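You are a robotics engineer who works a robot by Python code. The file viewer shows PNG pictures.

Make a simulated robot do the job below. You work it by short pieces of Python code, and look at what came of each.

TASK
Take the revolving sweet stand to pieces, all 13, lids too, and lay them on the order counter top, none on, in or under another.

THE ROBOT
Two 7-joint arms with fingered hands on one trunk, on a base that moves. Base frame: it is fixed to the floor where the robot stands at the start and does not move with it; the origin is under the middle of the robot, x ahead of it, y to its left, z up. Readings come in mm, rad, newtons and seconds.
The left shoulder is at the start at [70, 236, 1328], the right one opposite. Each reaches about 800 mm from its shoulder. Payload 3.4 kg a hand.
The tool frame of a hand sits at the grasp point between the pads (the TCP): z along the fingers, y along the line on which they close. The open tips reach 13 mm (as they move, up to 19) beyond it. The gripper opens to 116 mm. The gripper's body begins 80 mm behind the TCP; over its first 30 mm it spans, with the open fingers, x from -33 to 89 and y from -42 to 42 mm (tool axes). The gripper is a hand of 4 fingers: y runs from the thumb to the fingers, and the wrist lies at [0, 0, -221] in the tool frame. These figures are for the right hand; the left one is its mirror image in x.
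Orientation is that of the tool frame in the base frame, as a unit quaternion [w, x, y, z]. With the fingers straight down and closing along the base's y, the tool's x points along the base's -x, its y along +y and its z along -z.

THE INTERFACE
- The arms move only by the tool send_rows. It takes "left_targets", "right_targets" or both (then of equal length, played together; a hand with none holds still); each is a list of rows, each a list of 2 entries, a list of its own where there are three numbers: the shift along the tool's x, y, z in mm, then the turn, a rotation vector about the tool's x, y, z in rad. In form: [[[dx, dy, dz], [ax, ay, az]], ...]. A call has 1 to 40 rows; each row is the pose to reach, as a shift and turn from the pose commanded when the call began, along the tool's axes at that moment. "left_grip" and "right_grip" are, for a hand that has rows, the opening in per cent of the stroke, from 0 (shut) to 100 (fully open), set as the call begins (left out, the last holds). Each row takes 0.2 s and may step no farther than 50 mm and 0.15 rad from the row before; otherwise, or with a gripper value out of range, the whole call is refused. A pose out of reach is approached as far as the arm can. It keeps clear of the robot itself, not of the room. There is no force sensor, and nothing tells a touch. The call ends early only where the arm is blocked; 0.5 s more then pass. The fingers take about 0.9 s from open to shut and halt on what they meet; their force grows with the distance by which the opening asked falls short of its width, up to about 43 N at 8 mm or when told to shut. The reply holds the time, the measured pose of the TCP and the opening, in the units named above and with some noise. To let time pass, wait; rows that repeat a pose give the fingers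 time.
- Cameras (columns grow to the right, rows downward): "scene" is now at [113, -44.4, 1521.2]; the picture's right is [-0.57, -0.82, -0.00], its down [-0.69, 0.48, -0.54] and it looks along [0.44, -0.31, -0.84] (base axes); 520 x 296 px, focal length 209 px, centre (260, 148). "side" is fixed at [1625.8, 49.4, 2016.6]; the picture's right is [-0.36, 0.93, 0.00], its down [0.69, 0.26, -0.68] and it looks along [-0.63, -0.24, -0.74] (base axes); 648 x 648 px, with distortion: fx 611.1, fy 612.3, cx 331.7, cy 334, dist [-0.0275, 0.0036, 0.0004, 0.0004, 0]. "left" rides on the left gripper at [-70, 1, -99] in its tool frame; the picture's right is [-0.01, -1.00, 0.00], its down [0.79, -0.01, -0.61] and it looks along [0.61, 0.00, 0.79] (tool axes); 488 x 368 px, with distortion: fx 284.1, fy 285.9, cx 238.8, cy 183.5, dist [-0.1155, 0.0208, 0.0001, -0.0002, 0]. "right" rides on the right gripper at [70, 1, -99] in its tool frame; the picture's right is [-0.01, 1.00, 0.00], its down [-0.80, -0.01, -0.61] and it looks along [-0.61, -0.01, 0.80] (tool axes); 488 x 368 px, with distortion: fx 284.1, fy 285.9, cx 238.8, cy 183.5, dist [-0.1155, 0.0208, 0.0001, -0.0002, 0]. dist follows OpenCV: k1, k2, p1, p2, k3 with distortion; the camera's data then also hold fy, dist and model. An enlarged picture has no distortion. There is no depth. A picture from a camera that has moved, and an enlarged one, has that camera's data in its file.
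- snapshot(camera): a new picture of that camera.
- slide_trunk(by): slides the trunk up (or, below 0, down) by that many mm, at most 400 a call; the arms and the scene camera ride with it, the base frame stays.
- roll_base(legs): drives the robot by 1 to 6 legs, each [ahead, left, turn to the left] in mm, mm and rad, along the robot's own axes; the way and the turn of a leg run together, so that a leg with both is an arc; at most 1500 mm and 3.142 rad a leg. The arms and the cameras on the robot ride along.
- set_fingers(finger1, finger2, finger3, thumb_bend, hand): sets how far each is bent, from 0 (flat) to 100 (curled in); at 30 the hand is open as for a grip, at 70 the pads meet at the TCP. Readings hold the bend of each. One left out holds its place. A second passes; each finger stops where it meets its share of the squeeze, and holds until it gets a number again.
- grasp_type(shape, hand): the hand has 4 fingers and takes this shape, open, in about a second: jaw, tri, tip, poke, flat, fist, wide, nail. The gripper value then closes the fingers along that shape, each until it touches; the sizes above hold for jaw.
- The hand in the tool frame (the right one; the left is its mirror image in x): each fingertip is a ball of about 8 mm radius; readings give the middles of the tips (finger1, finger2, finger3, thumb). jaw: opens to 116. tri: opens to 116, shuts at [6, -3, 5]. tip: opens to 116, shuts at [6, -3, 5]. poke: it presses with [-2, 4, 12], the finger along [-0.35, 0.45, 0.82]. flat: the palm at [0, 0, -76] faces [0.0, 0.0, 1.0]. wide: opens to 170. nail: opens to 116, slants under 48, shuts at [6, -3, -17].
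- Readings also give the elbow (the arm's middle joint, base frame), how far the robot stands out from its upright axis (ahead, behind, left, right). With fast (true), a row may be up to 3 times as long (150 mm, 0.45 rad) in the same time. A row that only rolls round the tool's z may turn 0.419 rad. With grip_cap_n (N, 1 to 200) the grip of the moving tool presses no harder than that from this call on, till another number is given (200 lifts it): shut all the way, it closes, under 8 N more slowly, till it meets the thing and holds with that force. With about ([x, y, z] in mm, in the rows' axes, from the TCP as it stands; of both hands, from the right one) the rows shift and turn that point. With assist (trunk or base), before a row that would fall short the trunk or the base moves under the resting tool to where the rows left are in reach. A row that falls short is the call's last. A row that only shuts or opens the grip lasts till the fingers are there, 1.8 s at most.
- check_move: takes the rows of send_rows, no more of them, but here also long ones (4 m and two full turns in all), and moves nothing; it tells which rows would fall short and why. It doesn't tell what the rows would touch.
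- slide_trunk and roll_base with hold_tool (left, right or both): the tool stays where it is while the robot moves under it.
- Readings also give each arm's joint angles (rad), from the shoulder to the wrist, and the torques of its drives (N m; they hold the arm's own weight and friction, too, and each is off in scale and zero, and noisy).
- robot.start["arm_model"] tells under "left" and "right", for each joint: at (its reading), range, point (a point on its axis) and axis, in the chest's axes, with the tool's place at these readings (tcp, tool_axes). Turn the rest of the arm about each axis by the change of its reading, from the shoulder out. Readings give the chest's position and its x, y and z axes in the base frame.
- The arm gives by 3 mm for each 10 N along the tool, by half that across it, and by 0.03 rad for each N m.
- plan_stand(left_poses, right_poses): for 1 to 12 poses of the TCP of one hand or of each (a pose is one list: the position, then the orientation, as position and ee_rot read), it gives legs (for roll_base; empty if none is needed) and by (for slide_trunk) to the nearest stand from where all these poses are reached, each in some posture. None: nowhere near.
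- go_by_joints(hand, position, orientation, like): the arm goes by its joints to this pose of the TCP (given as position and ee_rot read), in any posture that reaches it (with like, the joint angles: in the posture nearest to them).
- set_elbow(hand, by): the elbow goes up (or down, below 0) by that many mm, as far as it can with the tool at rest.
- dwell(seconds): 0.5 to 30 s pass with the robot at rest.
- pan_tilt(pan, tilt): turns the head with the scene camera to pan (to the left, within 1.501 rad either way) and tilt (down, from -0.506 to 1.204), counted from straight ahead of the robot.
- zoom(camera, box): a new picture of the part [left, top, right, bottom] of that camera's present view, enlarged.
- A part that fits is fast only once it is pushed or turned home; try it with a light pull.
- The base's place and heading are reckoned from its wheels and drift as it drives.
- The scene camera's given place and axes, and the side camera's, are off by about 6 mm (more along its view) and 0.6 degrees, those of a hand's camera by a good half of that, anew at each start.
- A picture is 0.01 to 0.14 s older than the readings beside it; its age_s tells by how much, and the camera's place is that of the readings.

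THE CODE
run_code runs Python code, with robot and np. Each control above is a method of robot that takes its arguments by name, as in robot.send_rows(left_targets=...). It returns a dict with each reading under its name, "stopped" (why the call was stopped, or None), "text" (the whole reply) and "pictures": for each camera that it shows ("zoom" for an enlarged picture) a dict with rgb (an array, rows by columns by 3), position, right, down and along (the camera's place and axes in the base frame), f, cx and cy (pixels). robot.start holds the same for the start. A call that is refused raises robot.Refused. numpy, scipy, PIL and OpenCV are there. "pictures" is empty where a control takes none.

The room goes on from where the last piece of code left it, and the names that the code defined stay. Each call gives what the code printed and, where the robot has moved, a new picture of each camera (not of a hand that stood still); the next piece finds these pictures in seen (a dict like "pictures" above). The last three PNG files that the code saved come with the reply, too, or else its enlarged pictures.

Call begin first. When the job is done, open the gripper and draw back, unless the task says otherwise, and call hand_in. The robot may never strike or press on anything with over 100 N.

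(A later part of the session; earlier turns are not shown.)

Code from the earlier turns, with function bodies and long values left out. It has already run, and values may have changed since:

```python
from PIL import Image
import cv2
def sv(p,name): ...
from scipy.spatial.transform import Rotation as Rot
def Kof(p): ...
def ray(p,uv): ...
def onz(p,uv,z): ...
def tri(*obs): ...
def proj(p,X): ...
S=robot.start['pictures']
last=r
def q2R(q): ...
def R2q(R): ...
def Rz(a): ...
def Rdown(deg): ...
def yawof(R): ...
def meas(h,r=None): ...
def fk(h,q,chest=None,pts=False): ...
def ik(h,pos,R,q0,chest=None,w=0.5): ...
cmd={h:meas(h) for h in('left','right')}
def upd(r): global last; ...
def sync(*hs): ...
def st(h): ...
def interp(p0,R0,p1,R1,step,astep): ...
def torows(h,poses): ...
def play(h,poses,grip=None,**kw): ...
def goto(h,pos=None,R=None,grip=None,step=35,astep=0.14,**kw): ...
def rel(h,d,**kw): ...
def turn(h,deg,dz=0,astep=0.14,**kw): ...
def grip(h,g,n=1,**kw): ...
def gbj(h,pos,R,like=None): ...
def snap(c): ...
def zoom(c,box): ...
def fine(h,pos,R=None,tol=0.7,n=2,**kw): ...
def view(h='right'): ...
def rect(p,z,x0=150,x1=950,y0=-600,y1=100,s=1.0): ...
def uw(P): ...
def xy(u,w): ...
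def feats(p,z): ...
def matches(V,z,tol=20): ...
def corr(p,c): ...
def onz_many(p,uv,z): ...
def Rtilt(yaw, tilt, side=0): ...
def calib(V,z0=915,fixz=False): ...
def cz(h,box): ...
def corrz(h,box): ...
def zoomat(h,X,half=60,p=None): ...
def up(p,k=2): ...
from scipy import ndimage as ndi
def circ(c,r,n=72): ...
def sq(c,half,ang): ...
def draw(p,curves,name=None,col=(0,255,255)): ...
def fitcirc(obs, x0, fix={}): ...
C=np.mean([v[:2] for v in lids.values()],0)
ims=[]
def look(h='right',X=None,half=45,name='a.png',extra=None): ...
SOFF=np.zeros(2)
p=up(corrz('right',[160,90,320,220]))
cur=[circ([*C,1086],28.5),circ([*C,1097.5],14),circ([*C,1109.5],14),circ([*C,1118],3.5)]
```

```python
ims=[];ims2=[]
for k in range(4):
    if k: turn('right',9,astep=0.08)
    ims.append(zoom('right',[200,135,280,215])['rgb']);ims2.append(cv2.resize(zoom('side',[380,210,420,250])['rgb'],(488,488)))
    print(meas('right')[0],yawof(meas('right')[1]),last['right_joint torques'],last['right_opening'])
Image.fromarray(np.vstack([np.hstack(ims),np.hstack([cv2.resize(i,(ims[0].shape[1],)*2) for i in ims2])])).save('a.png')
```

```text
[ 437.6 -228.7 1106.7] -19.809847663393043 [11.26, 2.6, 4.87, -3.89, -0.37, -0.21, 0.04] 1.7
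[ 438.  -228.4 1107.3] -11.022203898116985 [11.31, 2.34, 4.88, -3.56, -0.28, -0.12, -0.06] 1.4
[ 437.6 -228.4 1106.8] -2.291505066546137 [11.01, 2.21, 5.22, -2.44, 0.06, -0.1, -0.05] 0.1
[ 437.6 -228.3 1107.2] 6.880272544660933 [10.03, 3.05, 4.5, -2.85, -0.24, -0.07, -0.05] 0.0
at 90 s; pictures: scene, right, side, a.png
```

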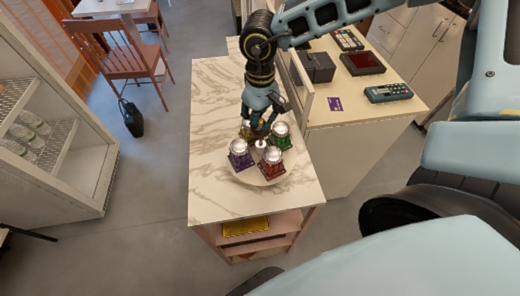

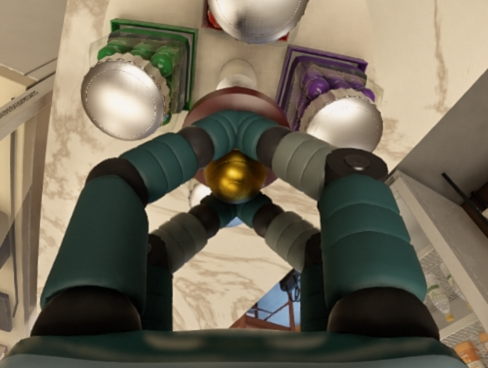

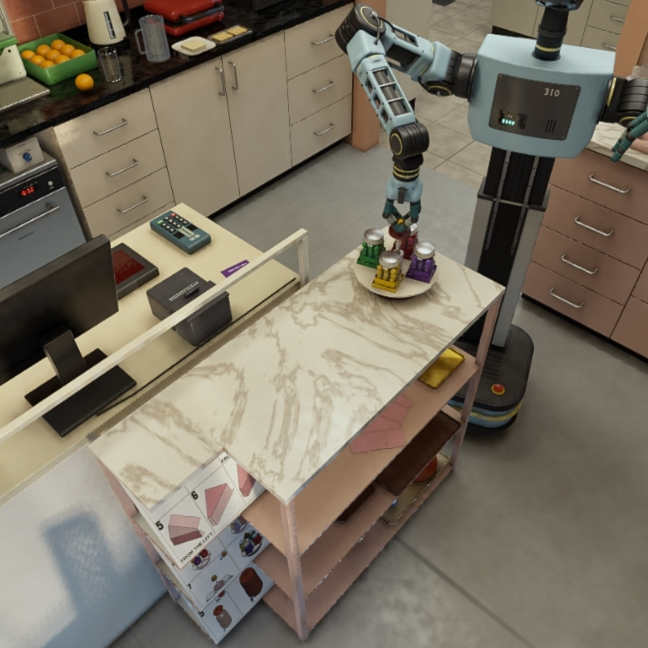

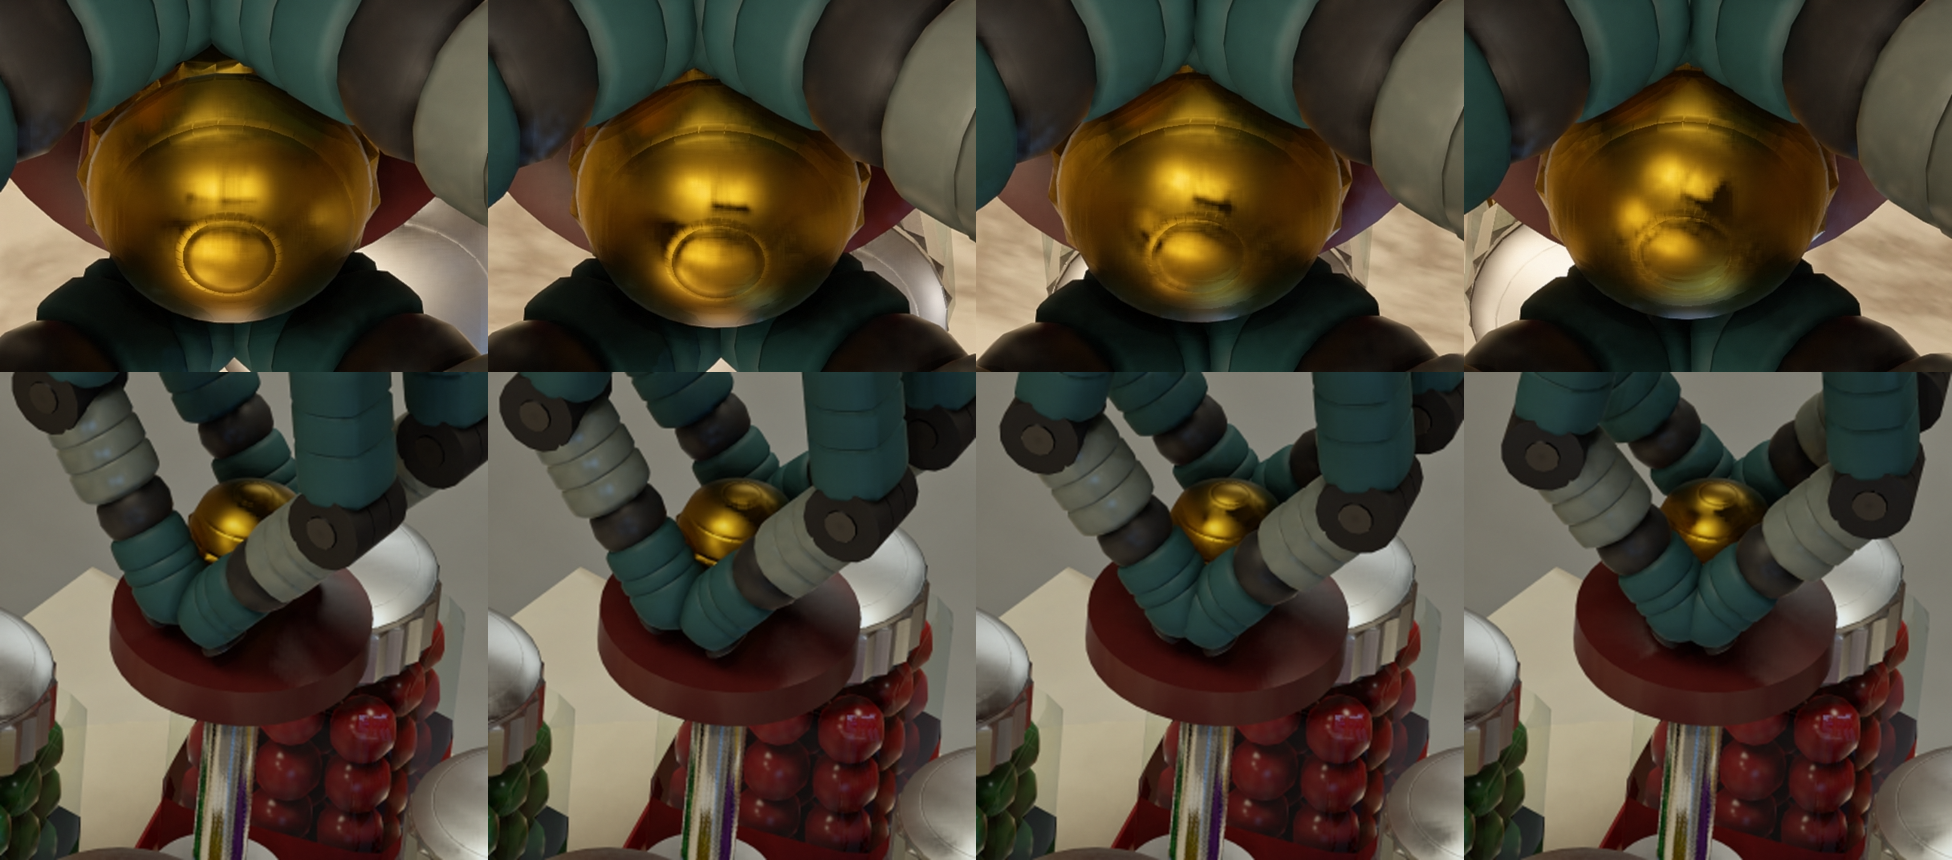

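```python
ims=[];ims2=[]
for k in range(4):
    if k: rel('right',[0,0,2])
    ims.append(zoom('right',[200,135,280,215])['rgb']);ims2.append(cv2.resize(zoom('side',[380,210,420,250])['rgb'],(488,488)))
    print(cmd['right'][0],meas('right')[0],last['right_joint torques'],last['right_opening'],last['right_fingertips'])
Image.fromarray(np.vstack([np.hstack(ims),np.hstack([cv2.resize(i,(ims[0].shape[1],)*2) for i in ims2])])).save('a.png')
```

```text
[ 438.8   -229.124 1108.   ] [ 437.6 -228.3 1107.2] [10.03, 3.05, 4.5, -2.85, -0.24, -0.07, -0.05] 0.0 [[19.5, 3.0, 3.1], [-19.1, 1.7, 2.9], [-19.2, -3.3, 3.4], [19.8, -2.7, 1.8]]
[ 438.8   -229.124 1110.   ] [ 438.6 -227.9 1107.9] [12.11, 2.95, 5.59, -4.05, -0.57, -0.25, -0.05] 0.0 [[19.5, 3.0, 3.1], [-19.0, 3.5, 4.1], [-19.2, -3.3, 3.4], [19.8, -2.7, 1.8]]
[ 438.8   -229.124 1112.   ] [ 438.4 -228.3 1109.1] [13.39, 2.14, 6.83, -3.92, -0.25, -0.4, 0.01] 0.0 [[19.3, 4.3, 4.2], [-19.0, 3.5, 4.1], [-19.1, -3.3, 4.1], [19.7, -2.4, 2.0]]
[ 438.8   -229.124 1114.   ] [ 437.1 -228.1 1111. ] [14.57, 2.57, 7.92, -4.38, -0.33, -0.6, -0.01] 0.0 [[19.3, 5.9, 4.2], [-19.0, 2.8, 5.0], [-19.1, -3.3, 4.1], [19.7, -2.4, 2.0]]
at 92 s; pictures: scene, right, side, a.png
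```

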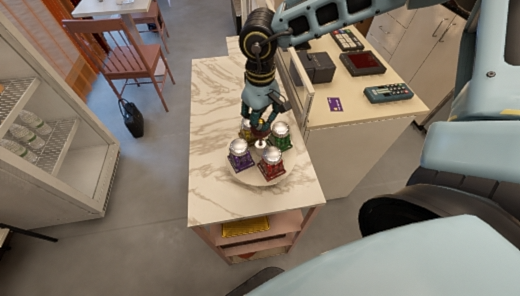

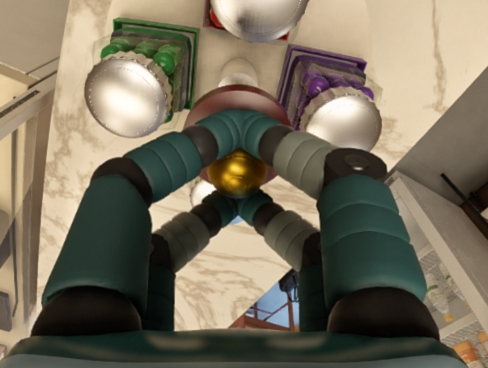

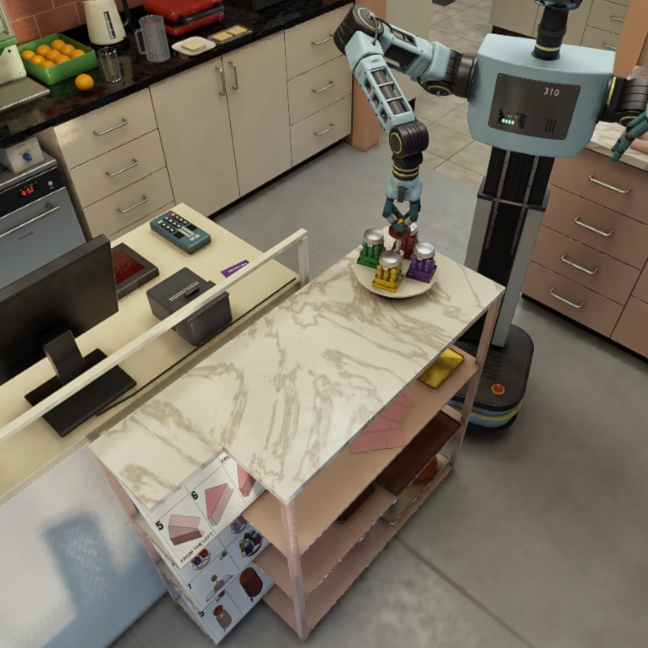

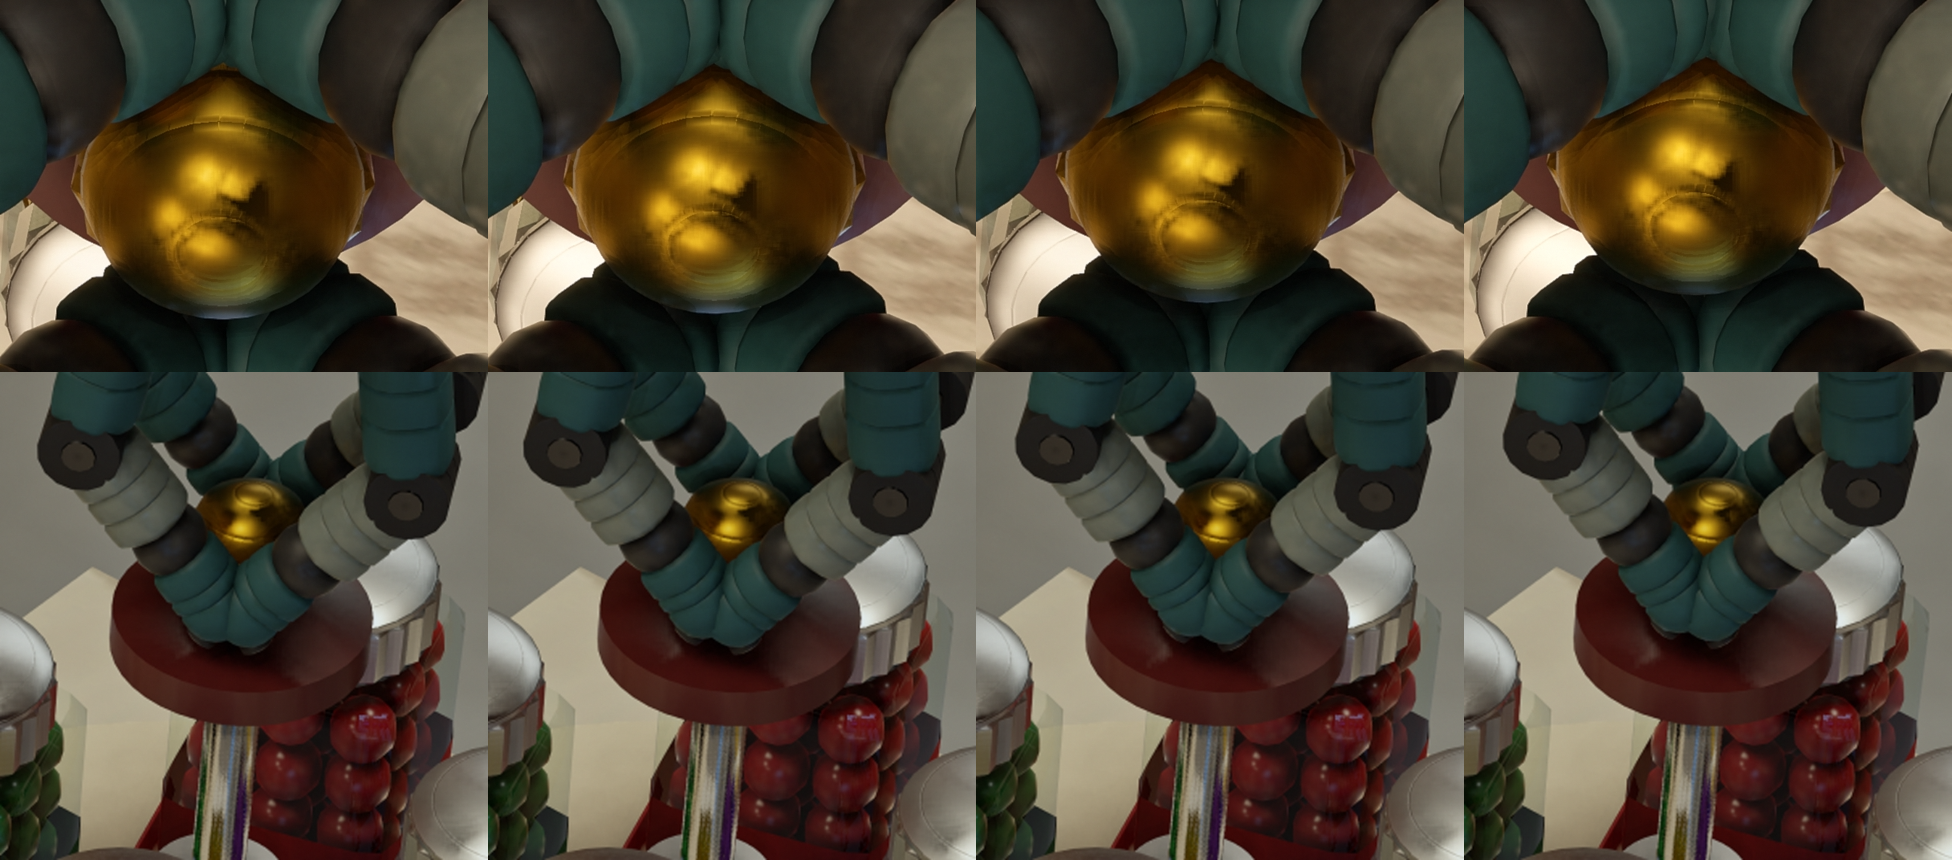

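```python
goto('right',[*C,1109])
def pair(hbox=[200,135,280,215],sbox=[380,210,420,250],h='right'):
    a=zoom(h,hbox)['rgb'];b=cv2.resize(zoom('side',sbox)['rgb'],(a.shape[1],)*2,interpolation=cv2.INTER_AREA)
    print(cmd[h][0],meas(h)[0],'%.0f'%yawof(meas(h)[1]),last[h+'_joint torques'],last[h+'_opening'])
    return np.vstack([a,b])
ims=[pair()]
for k in range(3):
    turn('right',90,dz=0.5,astep=0.12);ims.append(pair())
Image.fromarray(np.hstack(ims)).save('a.png');st('right')
```

```text
[ 438.8   -229.124 1109.   ] [ 437.  -228.  1110.8] 7 [9.49, 3.44, 5.11, -2.48, 0.36, -0.46, -0.02] 0.0
[ 438.8   -229.124 1109.5  ] [ 436.8 -229.  1111. ] 97 [9.9, 2.55, 5.59, -2.44, -0.24, -0.7, -0.08] 0.0
[ 438.8   -229.124 1110.   ] [ 437.4 -229.5 1111.7] -173 [9.48, 2.78, 5.2, -1.02, 0.5, -0.53, -0.08] 0.0
[ 438.8   -229.124 1110.5  ] [ 438.  -229.1 1111.4] -83 [8.42, 3.11, 5.12, -0.86, 0.66, -0.36, -0.08] 0.0
right t 102.2 pos [ 438.  -229.1 1111.4] yaw -83.2 z-axis [ 0.009  0.008 -1.   ] open 0.0 q [-0.885  2.265  0.775  1.99  -1.267  1.194 -2.375] stopped None
at 102 s; pictures: scene, right, side, a.png
```

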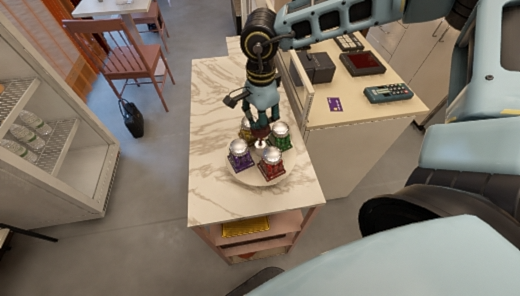

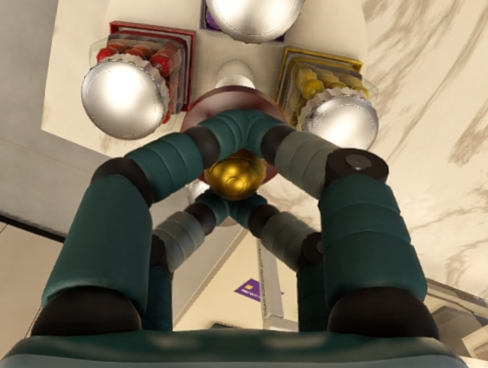

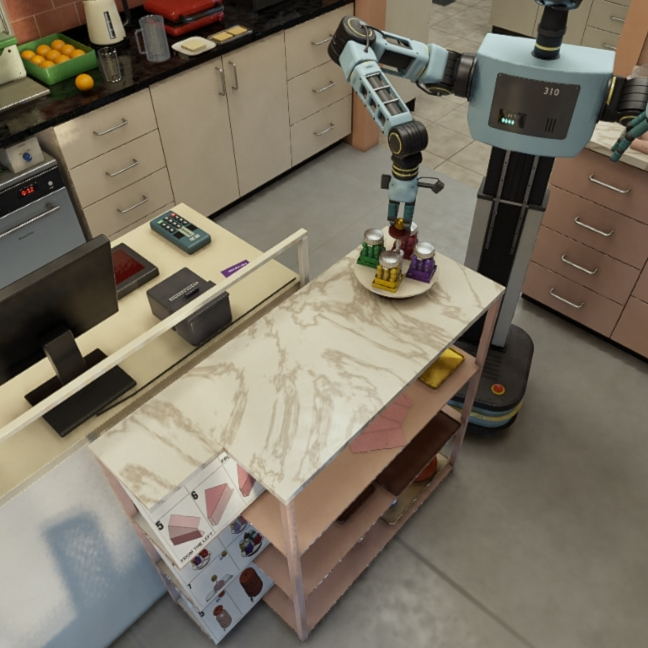

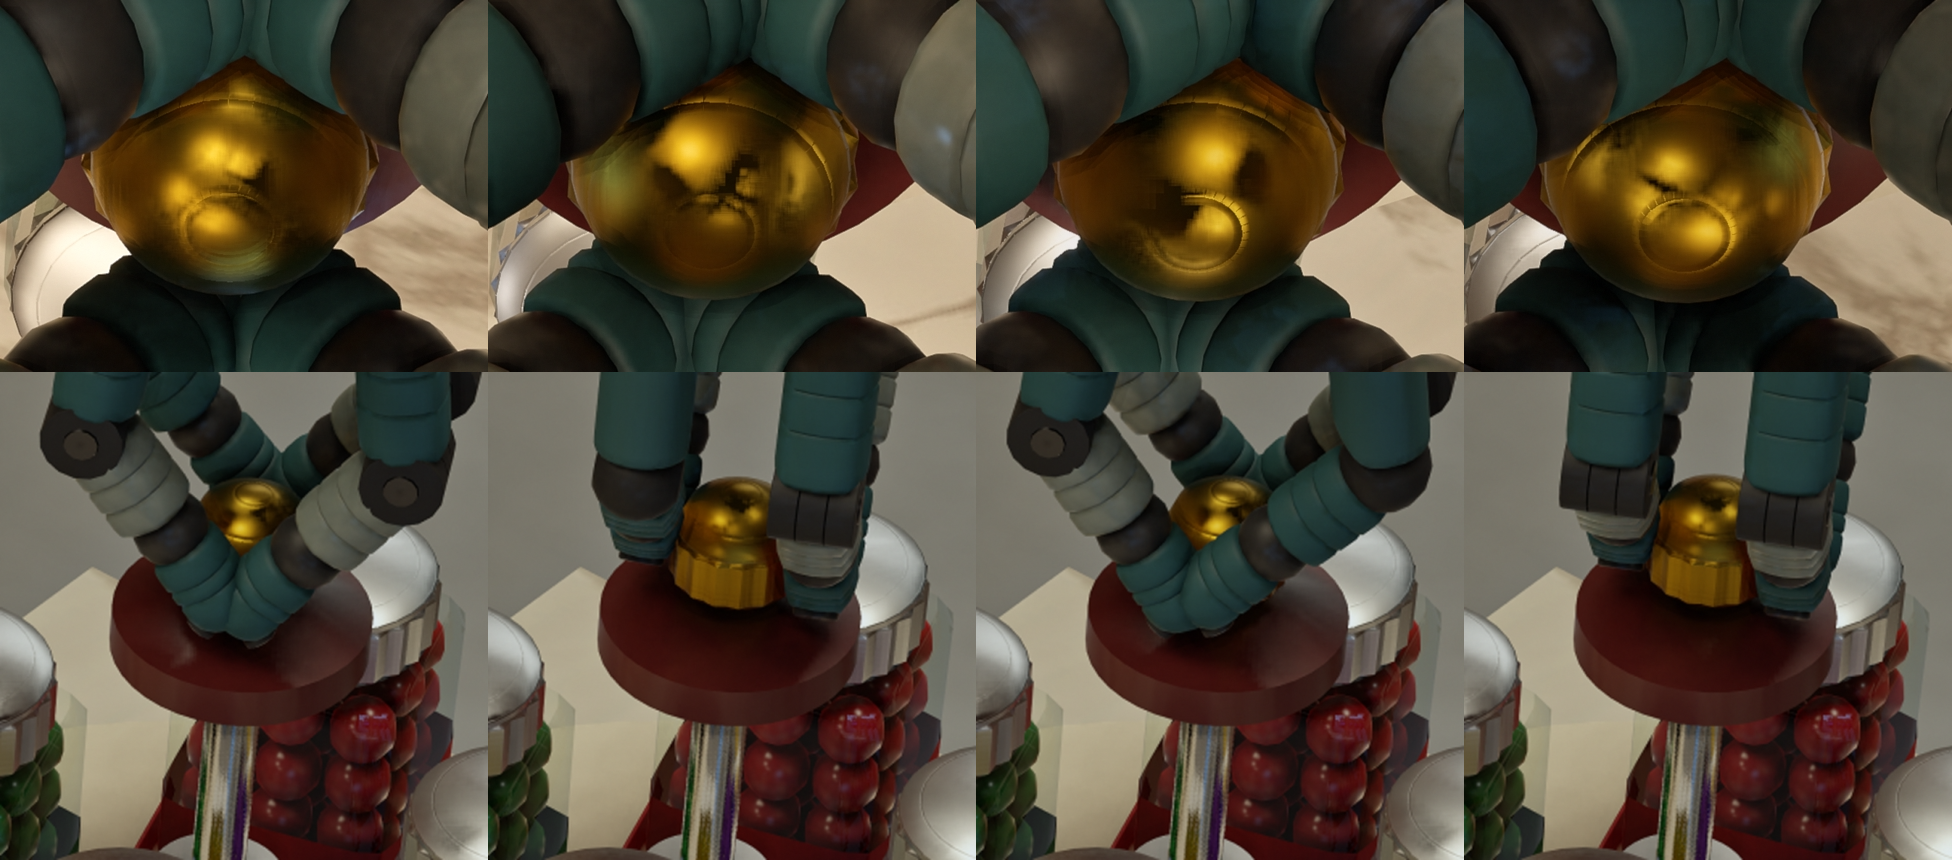

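```python
turn('right',25,dz=0.2,astep=0.12);ims=[pair()]
for k in range(2):
    rel('right',[0,0,2.5]);ims.append(pair())
Image.fromarray(np.hstack(ims)).save('a.png');st('right')
```

```text
[ 438.8   -229.124 1110.7  ] [ 437.9 -228.8 1111.8] -58 [9.35, 2.51, 5.29, -1.12, 0.55, 0.12, -0.08] 0.0
[ 438.8   -229.124 1113.2  ] [ 439.8 -227.8 1111.6] -58 [11.66, 2.12, 6.08, -1.21, 0.54, 0.29, -0.04] 0.0
[ 438.8   -229.124 1115.7  ] [ 439.4 -228.8 1113.5] -58 [13.61, 2.75, 7.22, -2.46, 0.08, 0.27, -0.02] 0.0
right t 104.6 pos [ 439.4 -228.8 1113.5] yaw -58.0 z-axis [ 0.008  0.002 -1.   ] open 0.0 q [-0.892  2.251  0.798  1.995 -1.278  1.216 -2.808] stopped None
at 105 s; pictures: scene, right, side, a.png
```

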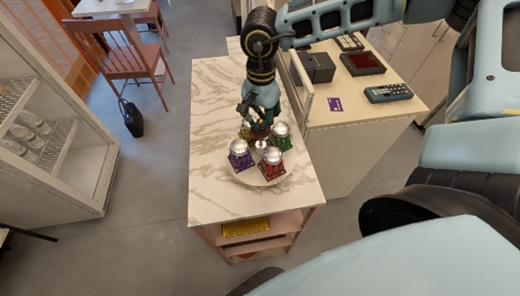

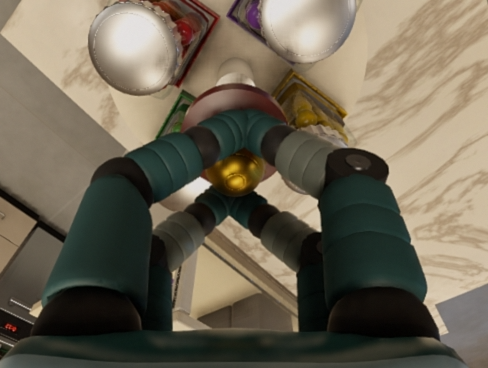

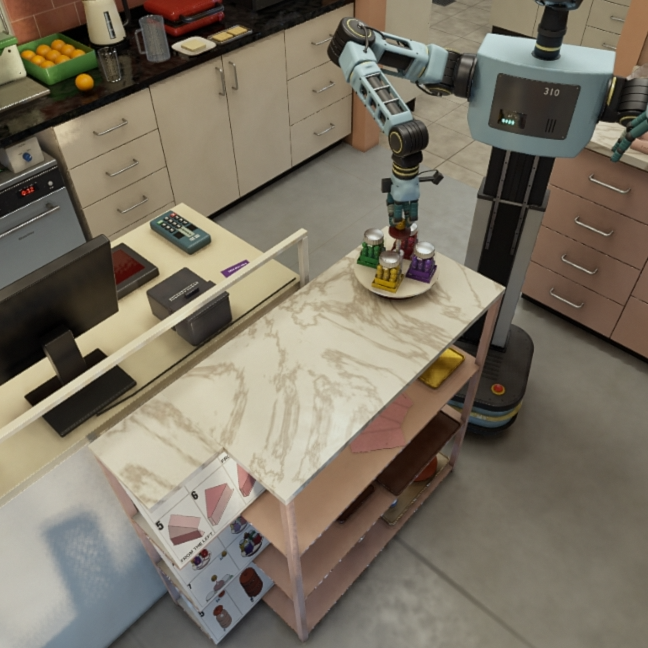

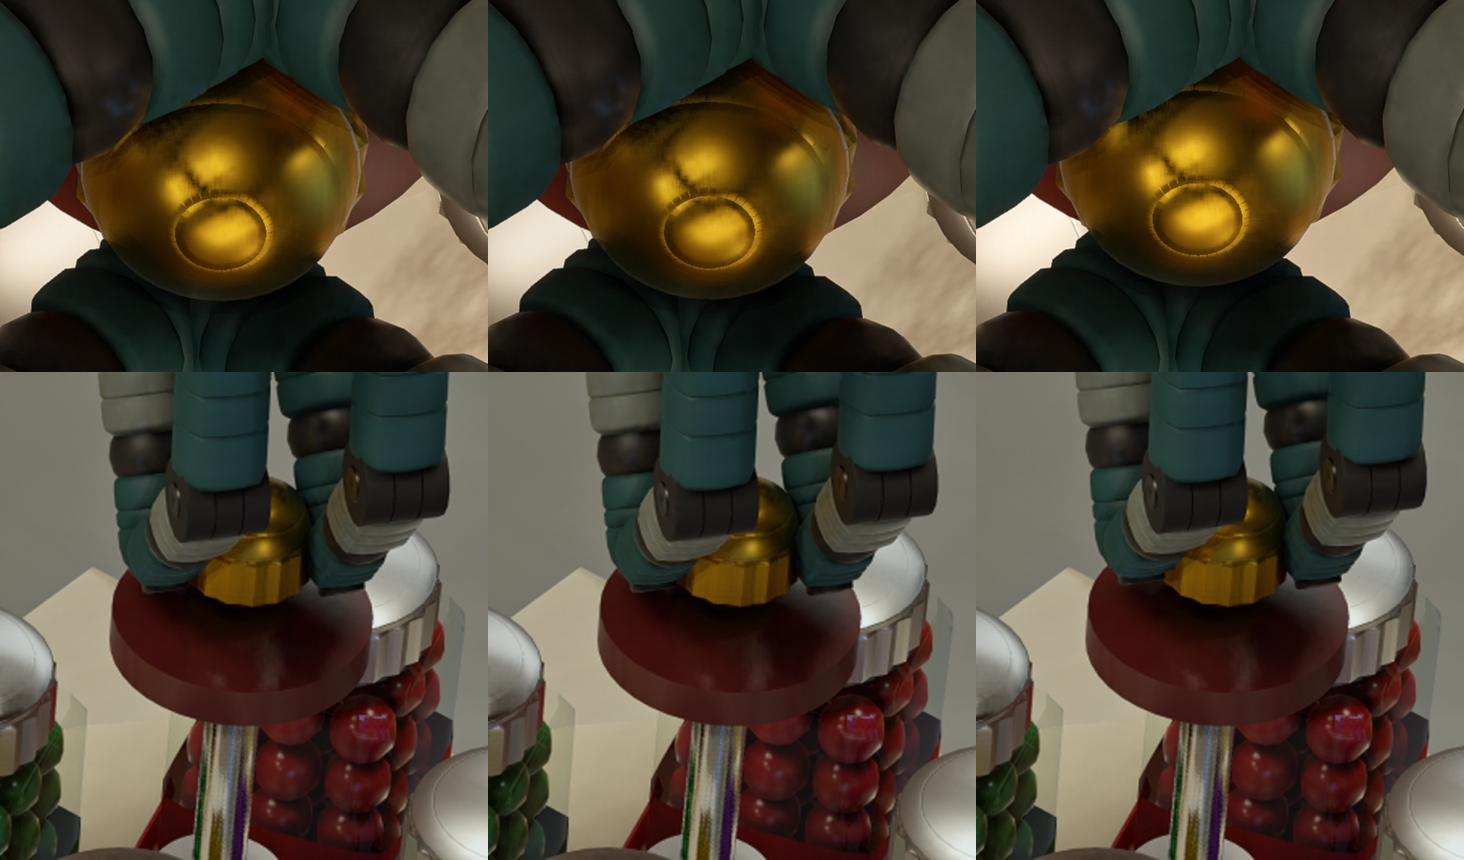

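```python
goto('right',[*C,1111]);grip('right',40)
def unwind(h,target=2.75):
    j7=last[h+'_joint angles'][6]; d=np.degrees(target-j7)
    turn(h,-d if h=='right' else -d,astep=0.35)
unwind('right');fine('right',[*C,1108.5],Rdown(yawof(cmd['right'][1])));st('right')
ims=[pair()]
grip('right',0,grip_cap_n=15)
turn('right',315,dz=1.3,astep=0.15);ims.append(pair())
for k in range(2):
    rel('right',[0,0,3]);ims.append(pair())
Image.fromarray(np.hstack(ims)).save('a.png');st('right')
```

```text
right t 113.0 pos [ 438.8 -229.4 1106.6] yaw -16.6 z-axis [-0.002  0.002 -1.   ] open 46.6 q [-0.733  2.414  0.557  1.979 -1.105  1.042  2.667] stopped None
[ 438.8   -229.124 1108.5  ] [ 438.8 -229.4 1106.6] -17 [9.73, 2.95, 4.71, -2.86, 0.12, -0.06, 0.01] 46.6
[ 438.8   -229.124 1109.8  ] [ 438.8 -228.8 1108.2] -62 [10.85, 2.34, 6.34, -2.89, -0.12, -0.49, -0.07] 0.2
[ 438.8   -229.124 1112.8  ] [ 439.1 -228.7 1109.1] -62 [13.77, 2.03, 7.92, -3.33, -0.29, -0.38, 0.02] 0.2
off by [ 0.4    0.424 -4.2  ] 0.0023407507793410435
[ 438.8   -229.124 1115.8  ] [ 439.2 -228.7 1111.6] -61 [14.56, 2.3, 7.87, -4.14, -0.51, 0.04, -0.05] 0.2
right t 125.1 pos [ 439.2 -228.7 1111.6] yaw -61.5 z-axis [-0.002  0.001 -1.   ] open 0.2 q [-0.901  2.257  0.805  1.977 -1.265  1.223 -2.758] stopped None
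at 125 s; pictures: scene, right, side, a.png
```

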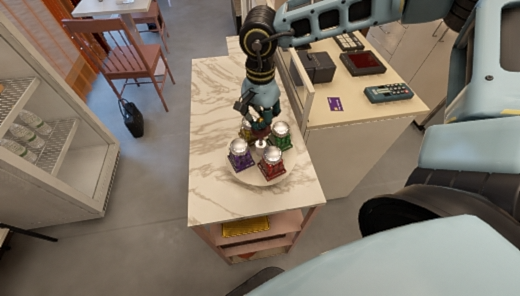

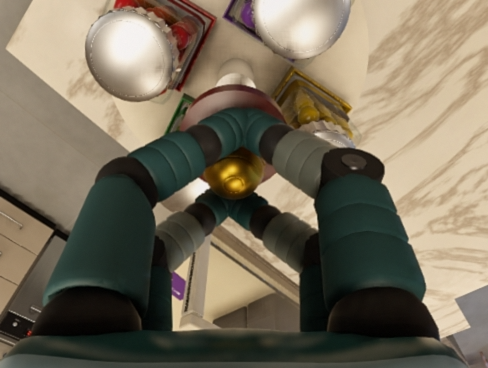

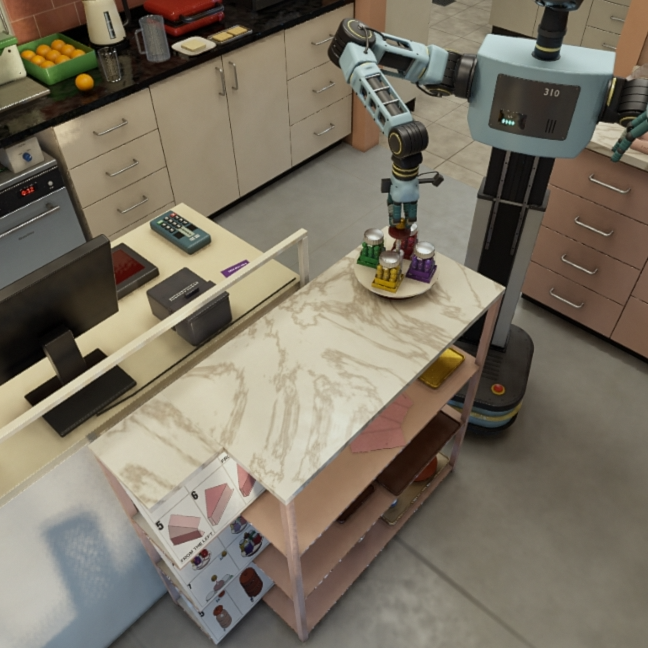

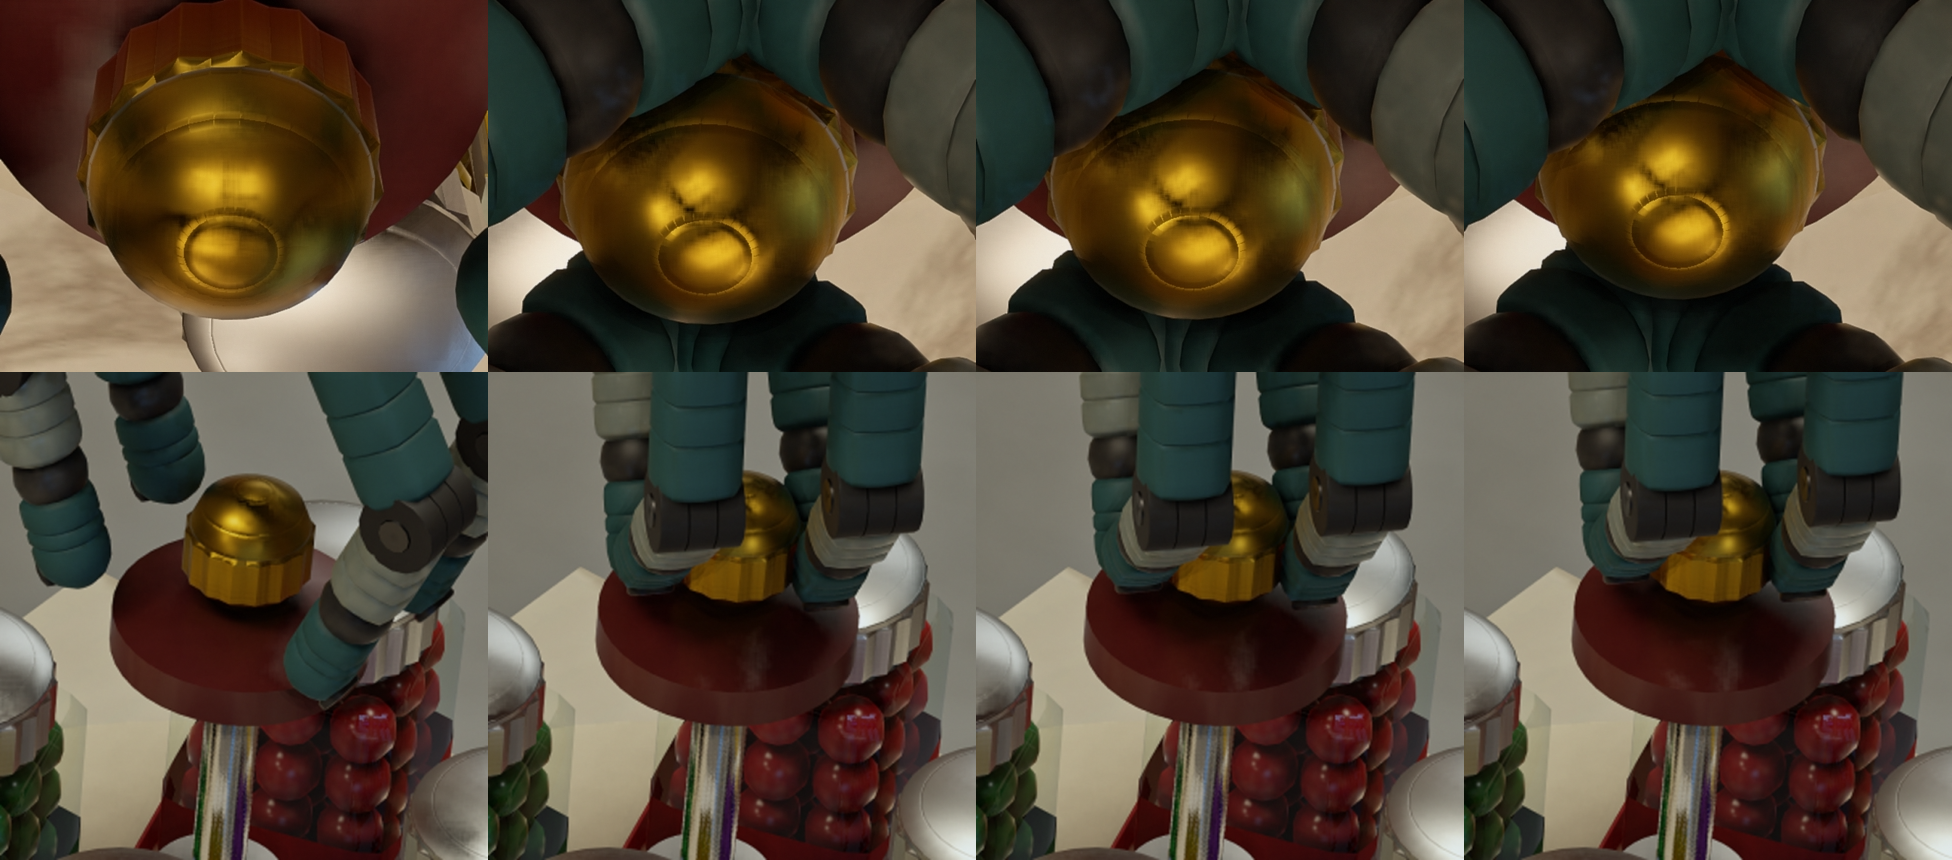

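```python
def nudge(h,g=0.6,n=3):
    # refine the tracked command from readings taken in free air
    ps=[];Rs=[]
    for i in range(n):
        upd(robot.dwell(seconds=0.5));p,R=meas(h);ps.append(p);Rs.append(R)
    p=np.mean(ps,0);R=Rot.from_matrix(Rs).mean().as_matrix();p0,R0=cmd[h]
    cmd[h]=(p0+g*(p-p0),R0@Rot.from_rotvec(g*Rot.from_matrix(R0.T@R).as_rotvec()).as_matrix())
    goto(h,p0,R0)
def stroke_knob(z):
    goto('right',[*C,z]);grip('right',40)
    unwind('right');nudge('right')
    ims=[pair()]
    grip('right',0,grip_cap_n=15)
    turn('right',315,dz=1.3,astep=0.15);ims.append(pair())
    for k in range(2):
        rel('right',[0,0,3]);ims.append(pair())
    Image.fromarray(np.hstack(ims)).save('a.png');st('right')
stroke_knob(1109.5)
```

```text
[ 438.8   -229.124 1109.5  ] [ 438.5 -227.8 1108.1] -17 [10.53, 2.34, 4.27, -2.4, -0.03, -0.17, -0.01] 46.6
[ 438.8   -229.124 1110.8  ] [ 438.3 -228.8 1110.4] -62 [11.04, 2.51, 7.16, -2.78, -0.08, -1.05, -0.03] 0.0
off by [-1.3   -0.076 -3.8  ] 0.006895585534183479
[ 438.8   -229.124 1113.8  ] [ 437.5 -229.2 1110. ] -62 [13.97, 2.54, 8.32, -3.19, -0.26, -0.96, -0.03] 0.0
off by [-0.2    0.324 -4.3  ] 0.005962675725750375
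[ 438.8   -229.124 1116.8  ] [ 438.6 -228.8 1112.5] -62 [15.34, 2.25, 9.05, -3.54, -0.25, -0.55, -0.05] 0.0
right t 146.0 pos [ 438.6 -228.8 1112.5] yaw -61.8 z-axis [ 0.001 -0.003 -1.   ] open 0.0 q [-0.902  2.257  0.806  1.986 -1.274  1.225 -2.74 ] stopped None
at 146 s; pictures: scene, side, a.png
```

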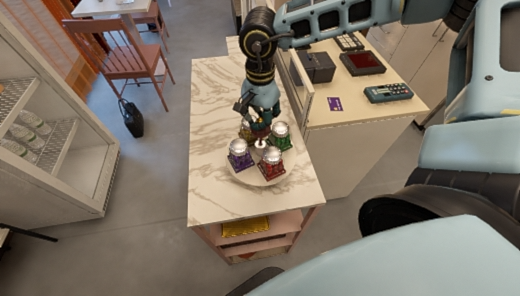

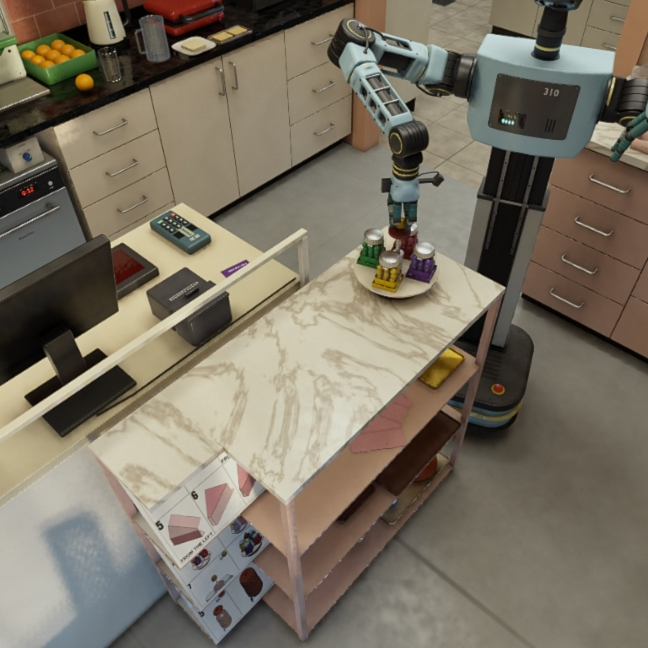

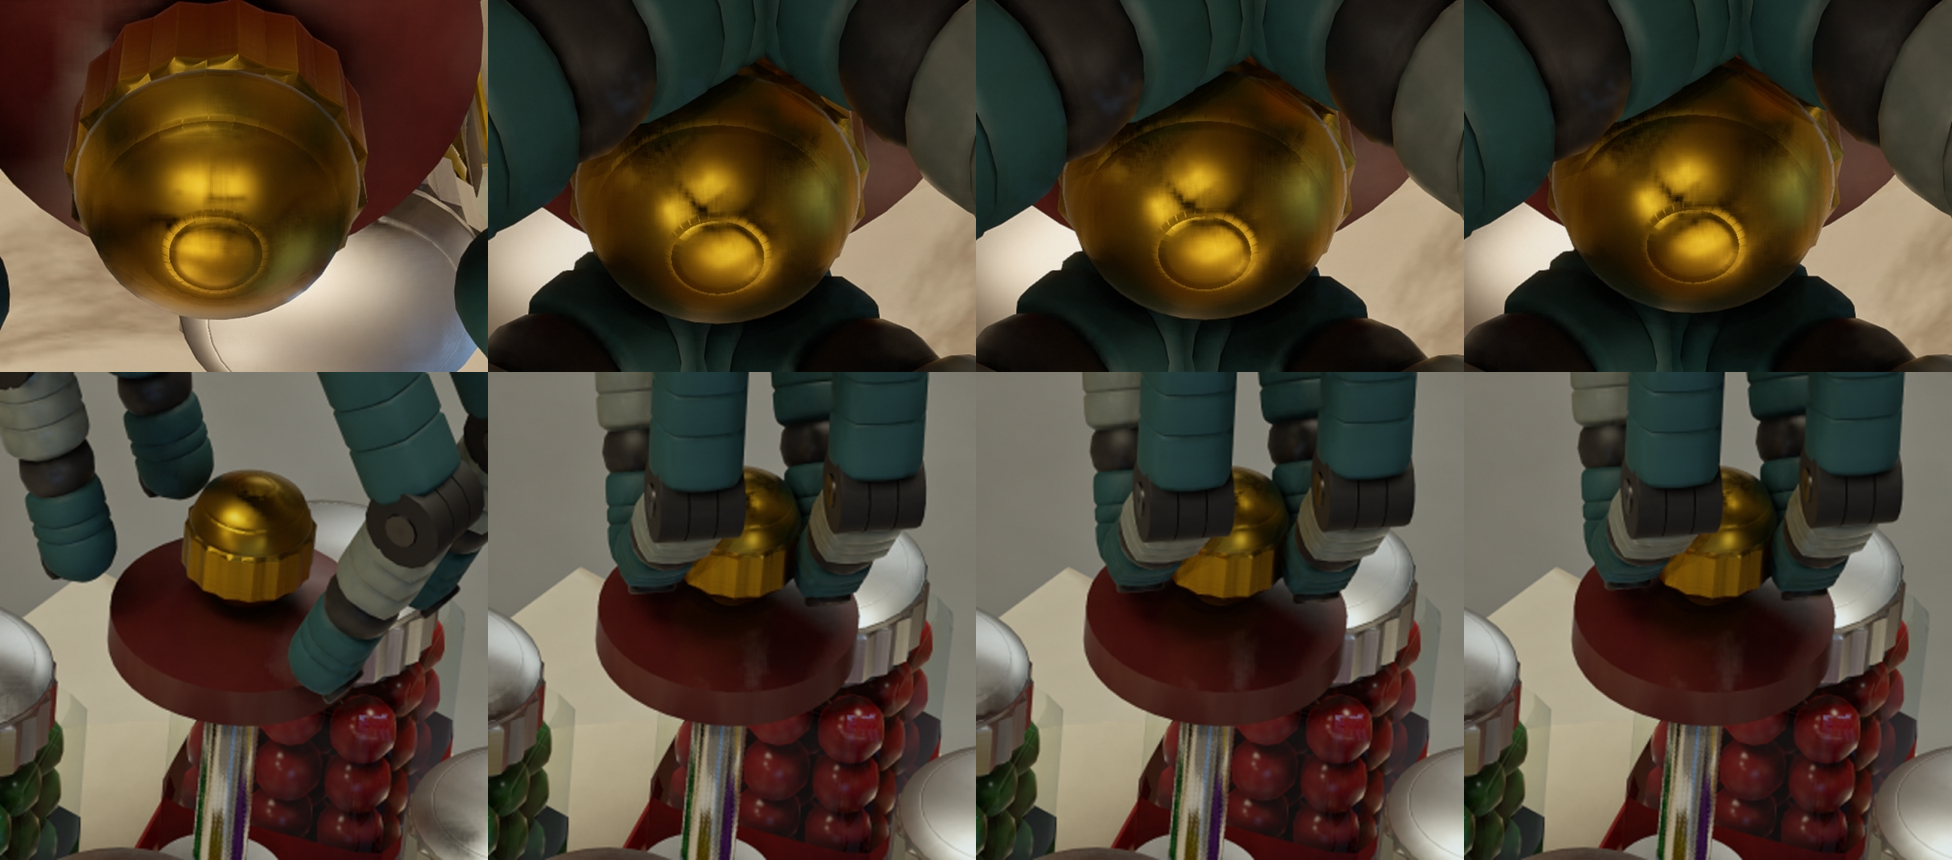

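```python
def knobtop():
    im=zoom('side',[380,210,420,250])['rgb'];hsv=cv2.cvtColor(im,cv2.COLOR_RGB2HSV)
    m=(hsv[...,0]>15)&(hsv[...,0]<32)&(hsv[...,1]>150)&(hsv[...,2]>35);m=ndi.binary_opening(m,iterations=2);m[:,:220]=0;m[:,440:]=0
    ys=np.nonzero(m.any(1))[0];return ys[0]/5.2,ys[-1]/5.2,im
z=1110.7;ims=[]
for s in range(4):
    goto('right',[*C,z]);grip('right',40);unwind('right');goto('right',R=Rdown(yawof(cmd['right'][1])))
    a=knobtop();grip('right',0,grip_cap_n=15)
    turn('right',315,dz=1.1,astep=0.2);b=knobtop()
    rel('right',[0,0,6],step=2);c=knobtop();ims.append(cv2.resize(c[2],(400,400)))
    print(s,np.array(a[:2]),np.array(b[:2]),np.array(c[:2]),cmd['right'][0]-meas('right')[0],last['right_joint torques'])
    z+=1.1
    if b[0]-c[0]>2: print('free');break
Image.fromarray(np.hstack(ims)).save('a.png');st('right')
```

```text
off by [-0.3    1.424 -4.3  ] 0.0024313016739456314
0 [ 24.615 124.423] [ 23.846 124.423] [ 23.846 124.423] [ 0.3   -1.424  4.3  ] [15.04, 2.16, 9.04, -3.17, -0.06, -0.23, 0.01]
1 [ 23.462 124.423] [ 23.077 124.423] [ 19.423 124.423] [ 1.2   -0.224  2.4  ] [11.63, 2.8, 6.48, -2.66, 0.02, -0.61, -0.01]
free
right t 179.2 pos [ 437.6 -228.9 1116.5] yaw -61.3 z-axis [ 0.008  0.005 -1.   ] open 0.4 q [-0.904  2.248  0.822  1.986 -1.276  1.236 -2.751] stopped None
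at 179 s; pictures: scene, right, side, a.png
```

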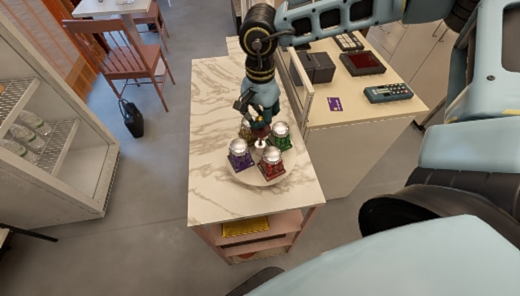

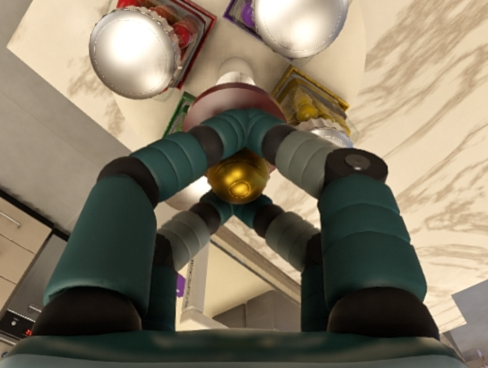

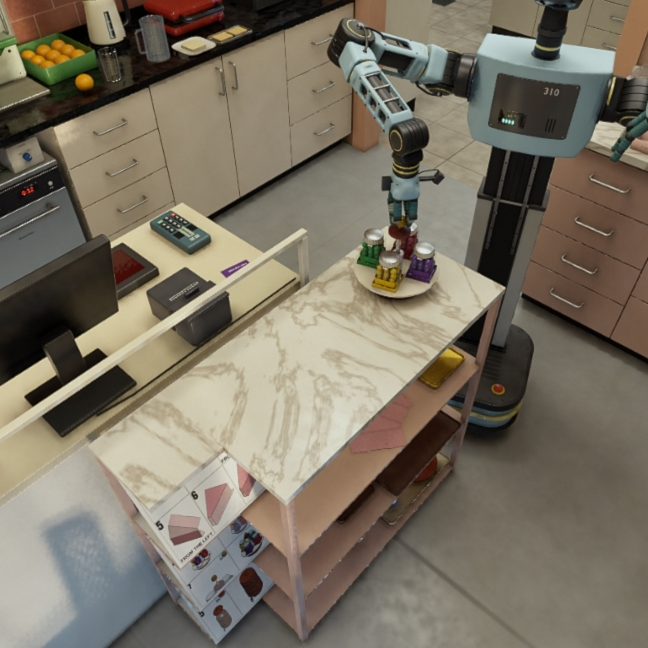

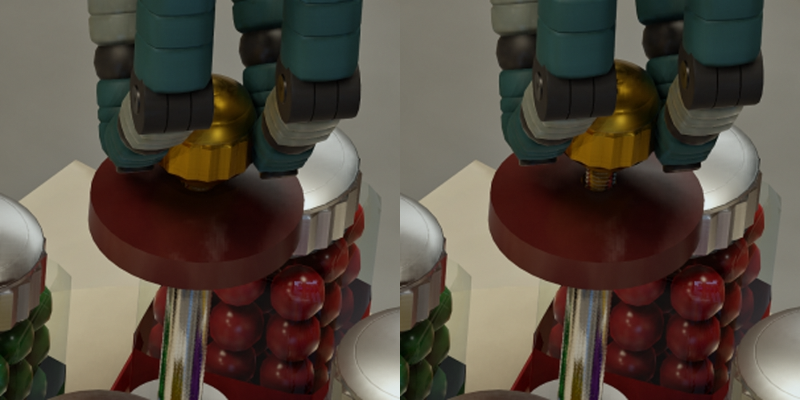

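```python
rel('right',[0,0,20],step=4);rel('right',[0,0,50],step=15);st('right')
look(X=[*C,1140],half=40)
print('drawers',[(onz(S['side'],uv,0).round(),uw(onz(S['side'],uv,0)).round()) for uv in [(523,297),(648,362)]])
print('fridge',[uw(onz(S['scene'],uv,0)).round() for uv in [(100,214),(0,222),(112,140),(50,238)]])
pl=seen['left'] if 'left' in seen else snap('left')
sv(pl,'b.png')
```

```text
right t 182.3 pos [ 437.9 -227.5 1188.8] yaw -61.7 z-axis [ 0.007  0.    -1.   ] open 0.4 q [-0.768  2.246  0.885  1.95  -1.141  1.391 -2.789] stopped None
drawers [(array([-653.,  157.,    0.]), array([-988.,  265.])), (array([-439.,  729.,    0.]), array([-996., -345.]))]
fridge [array([ 462., -846.]), array([  569., -1521.]), array([1126., -848.]), array([  371., -1149.])]
at 182 s; pictures: scene, right, side, a.png, b.png
```

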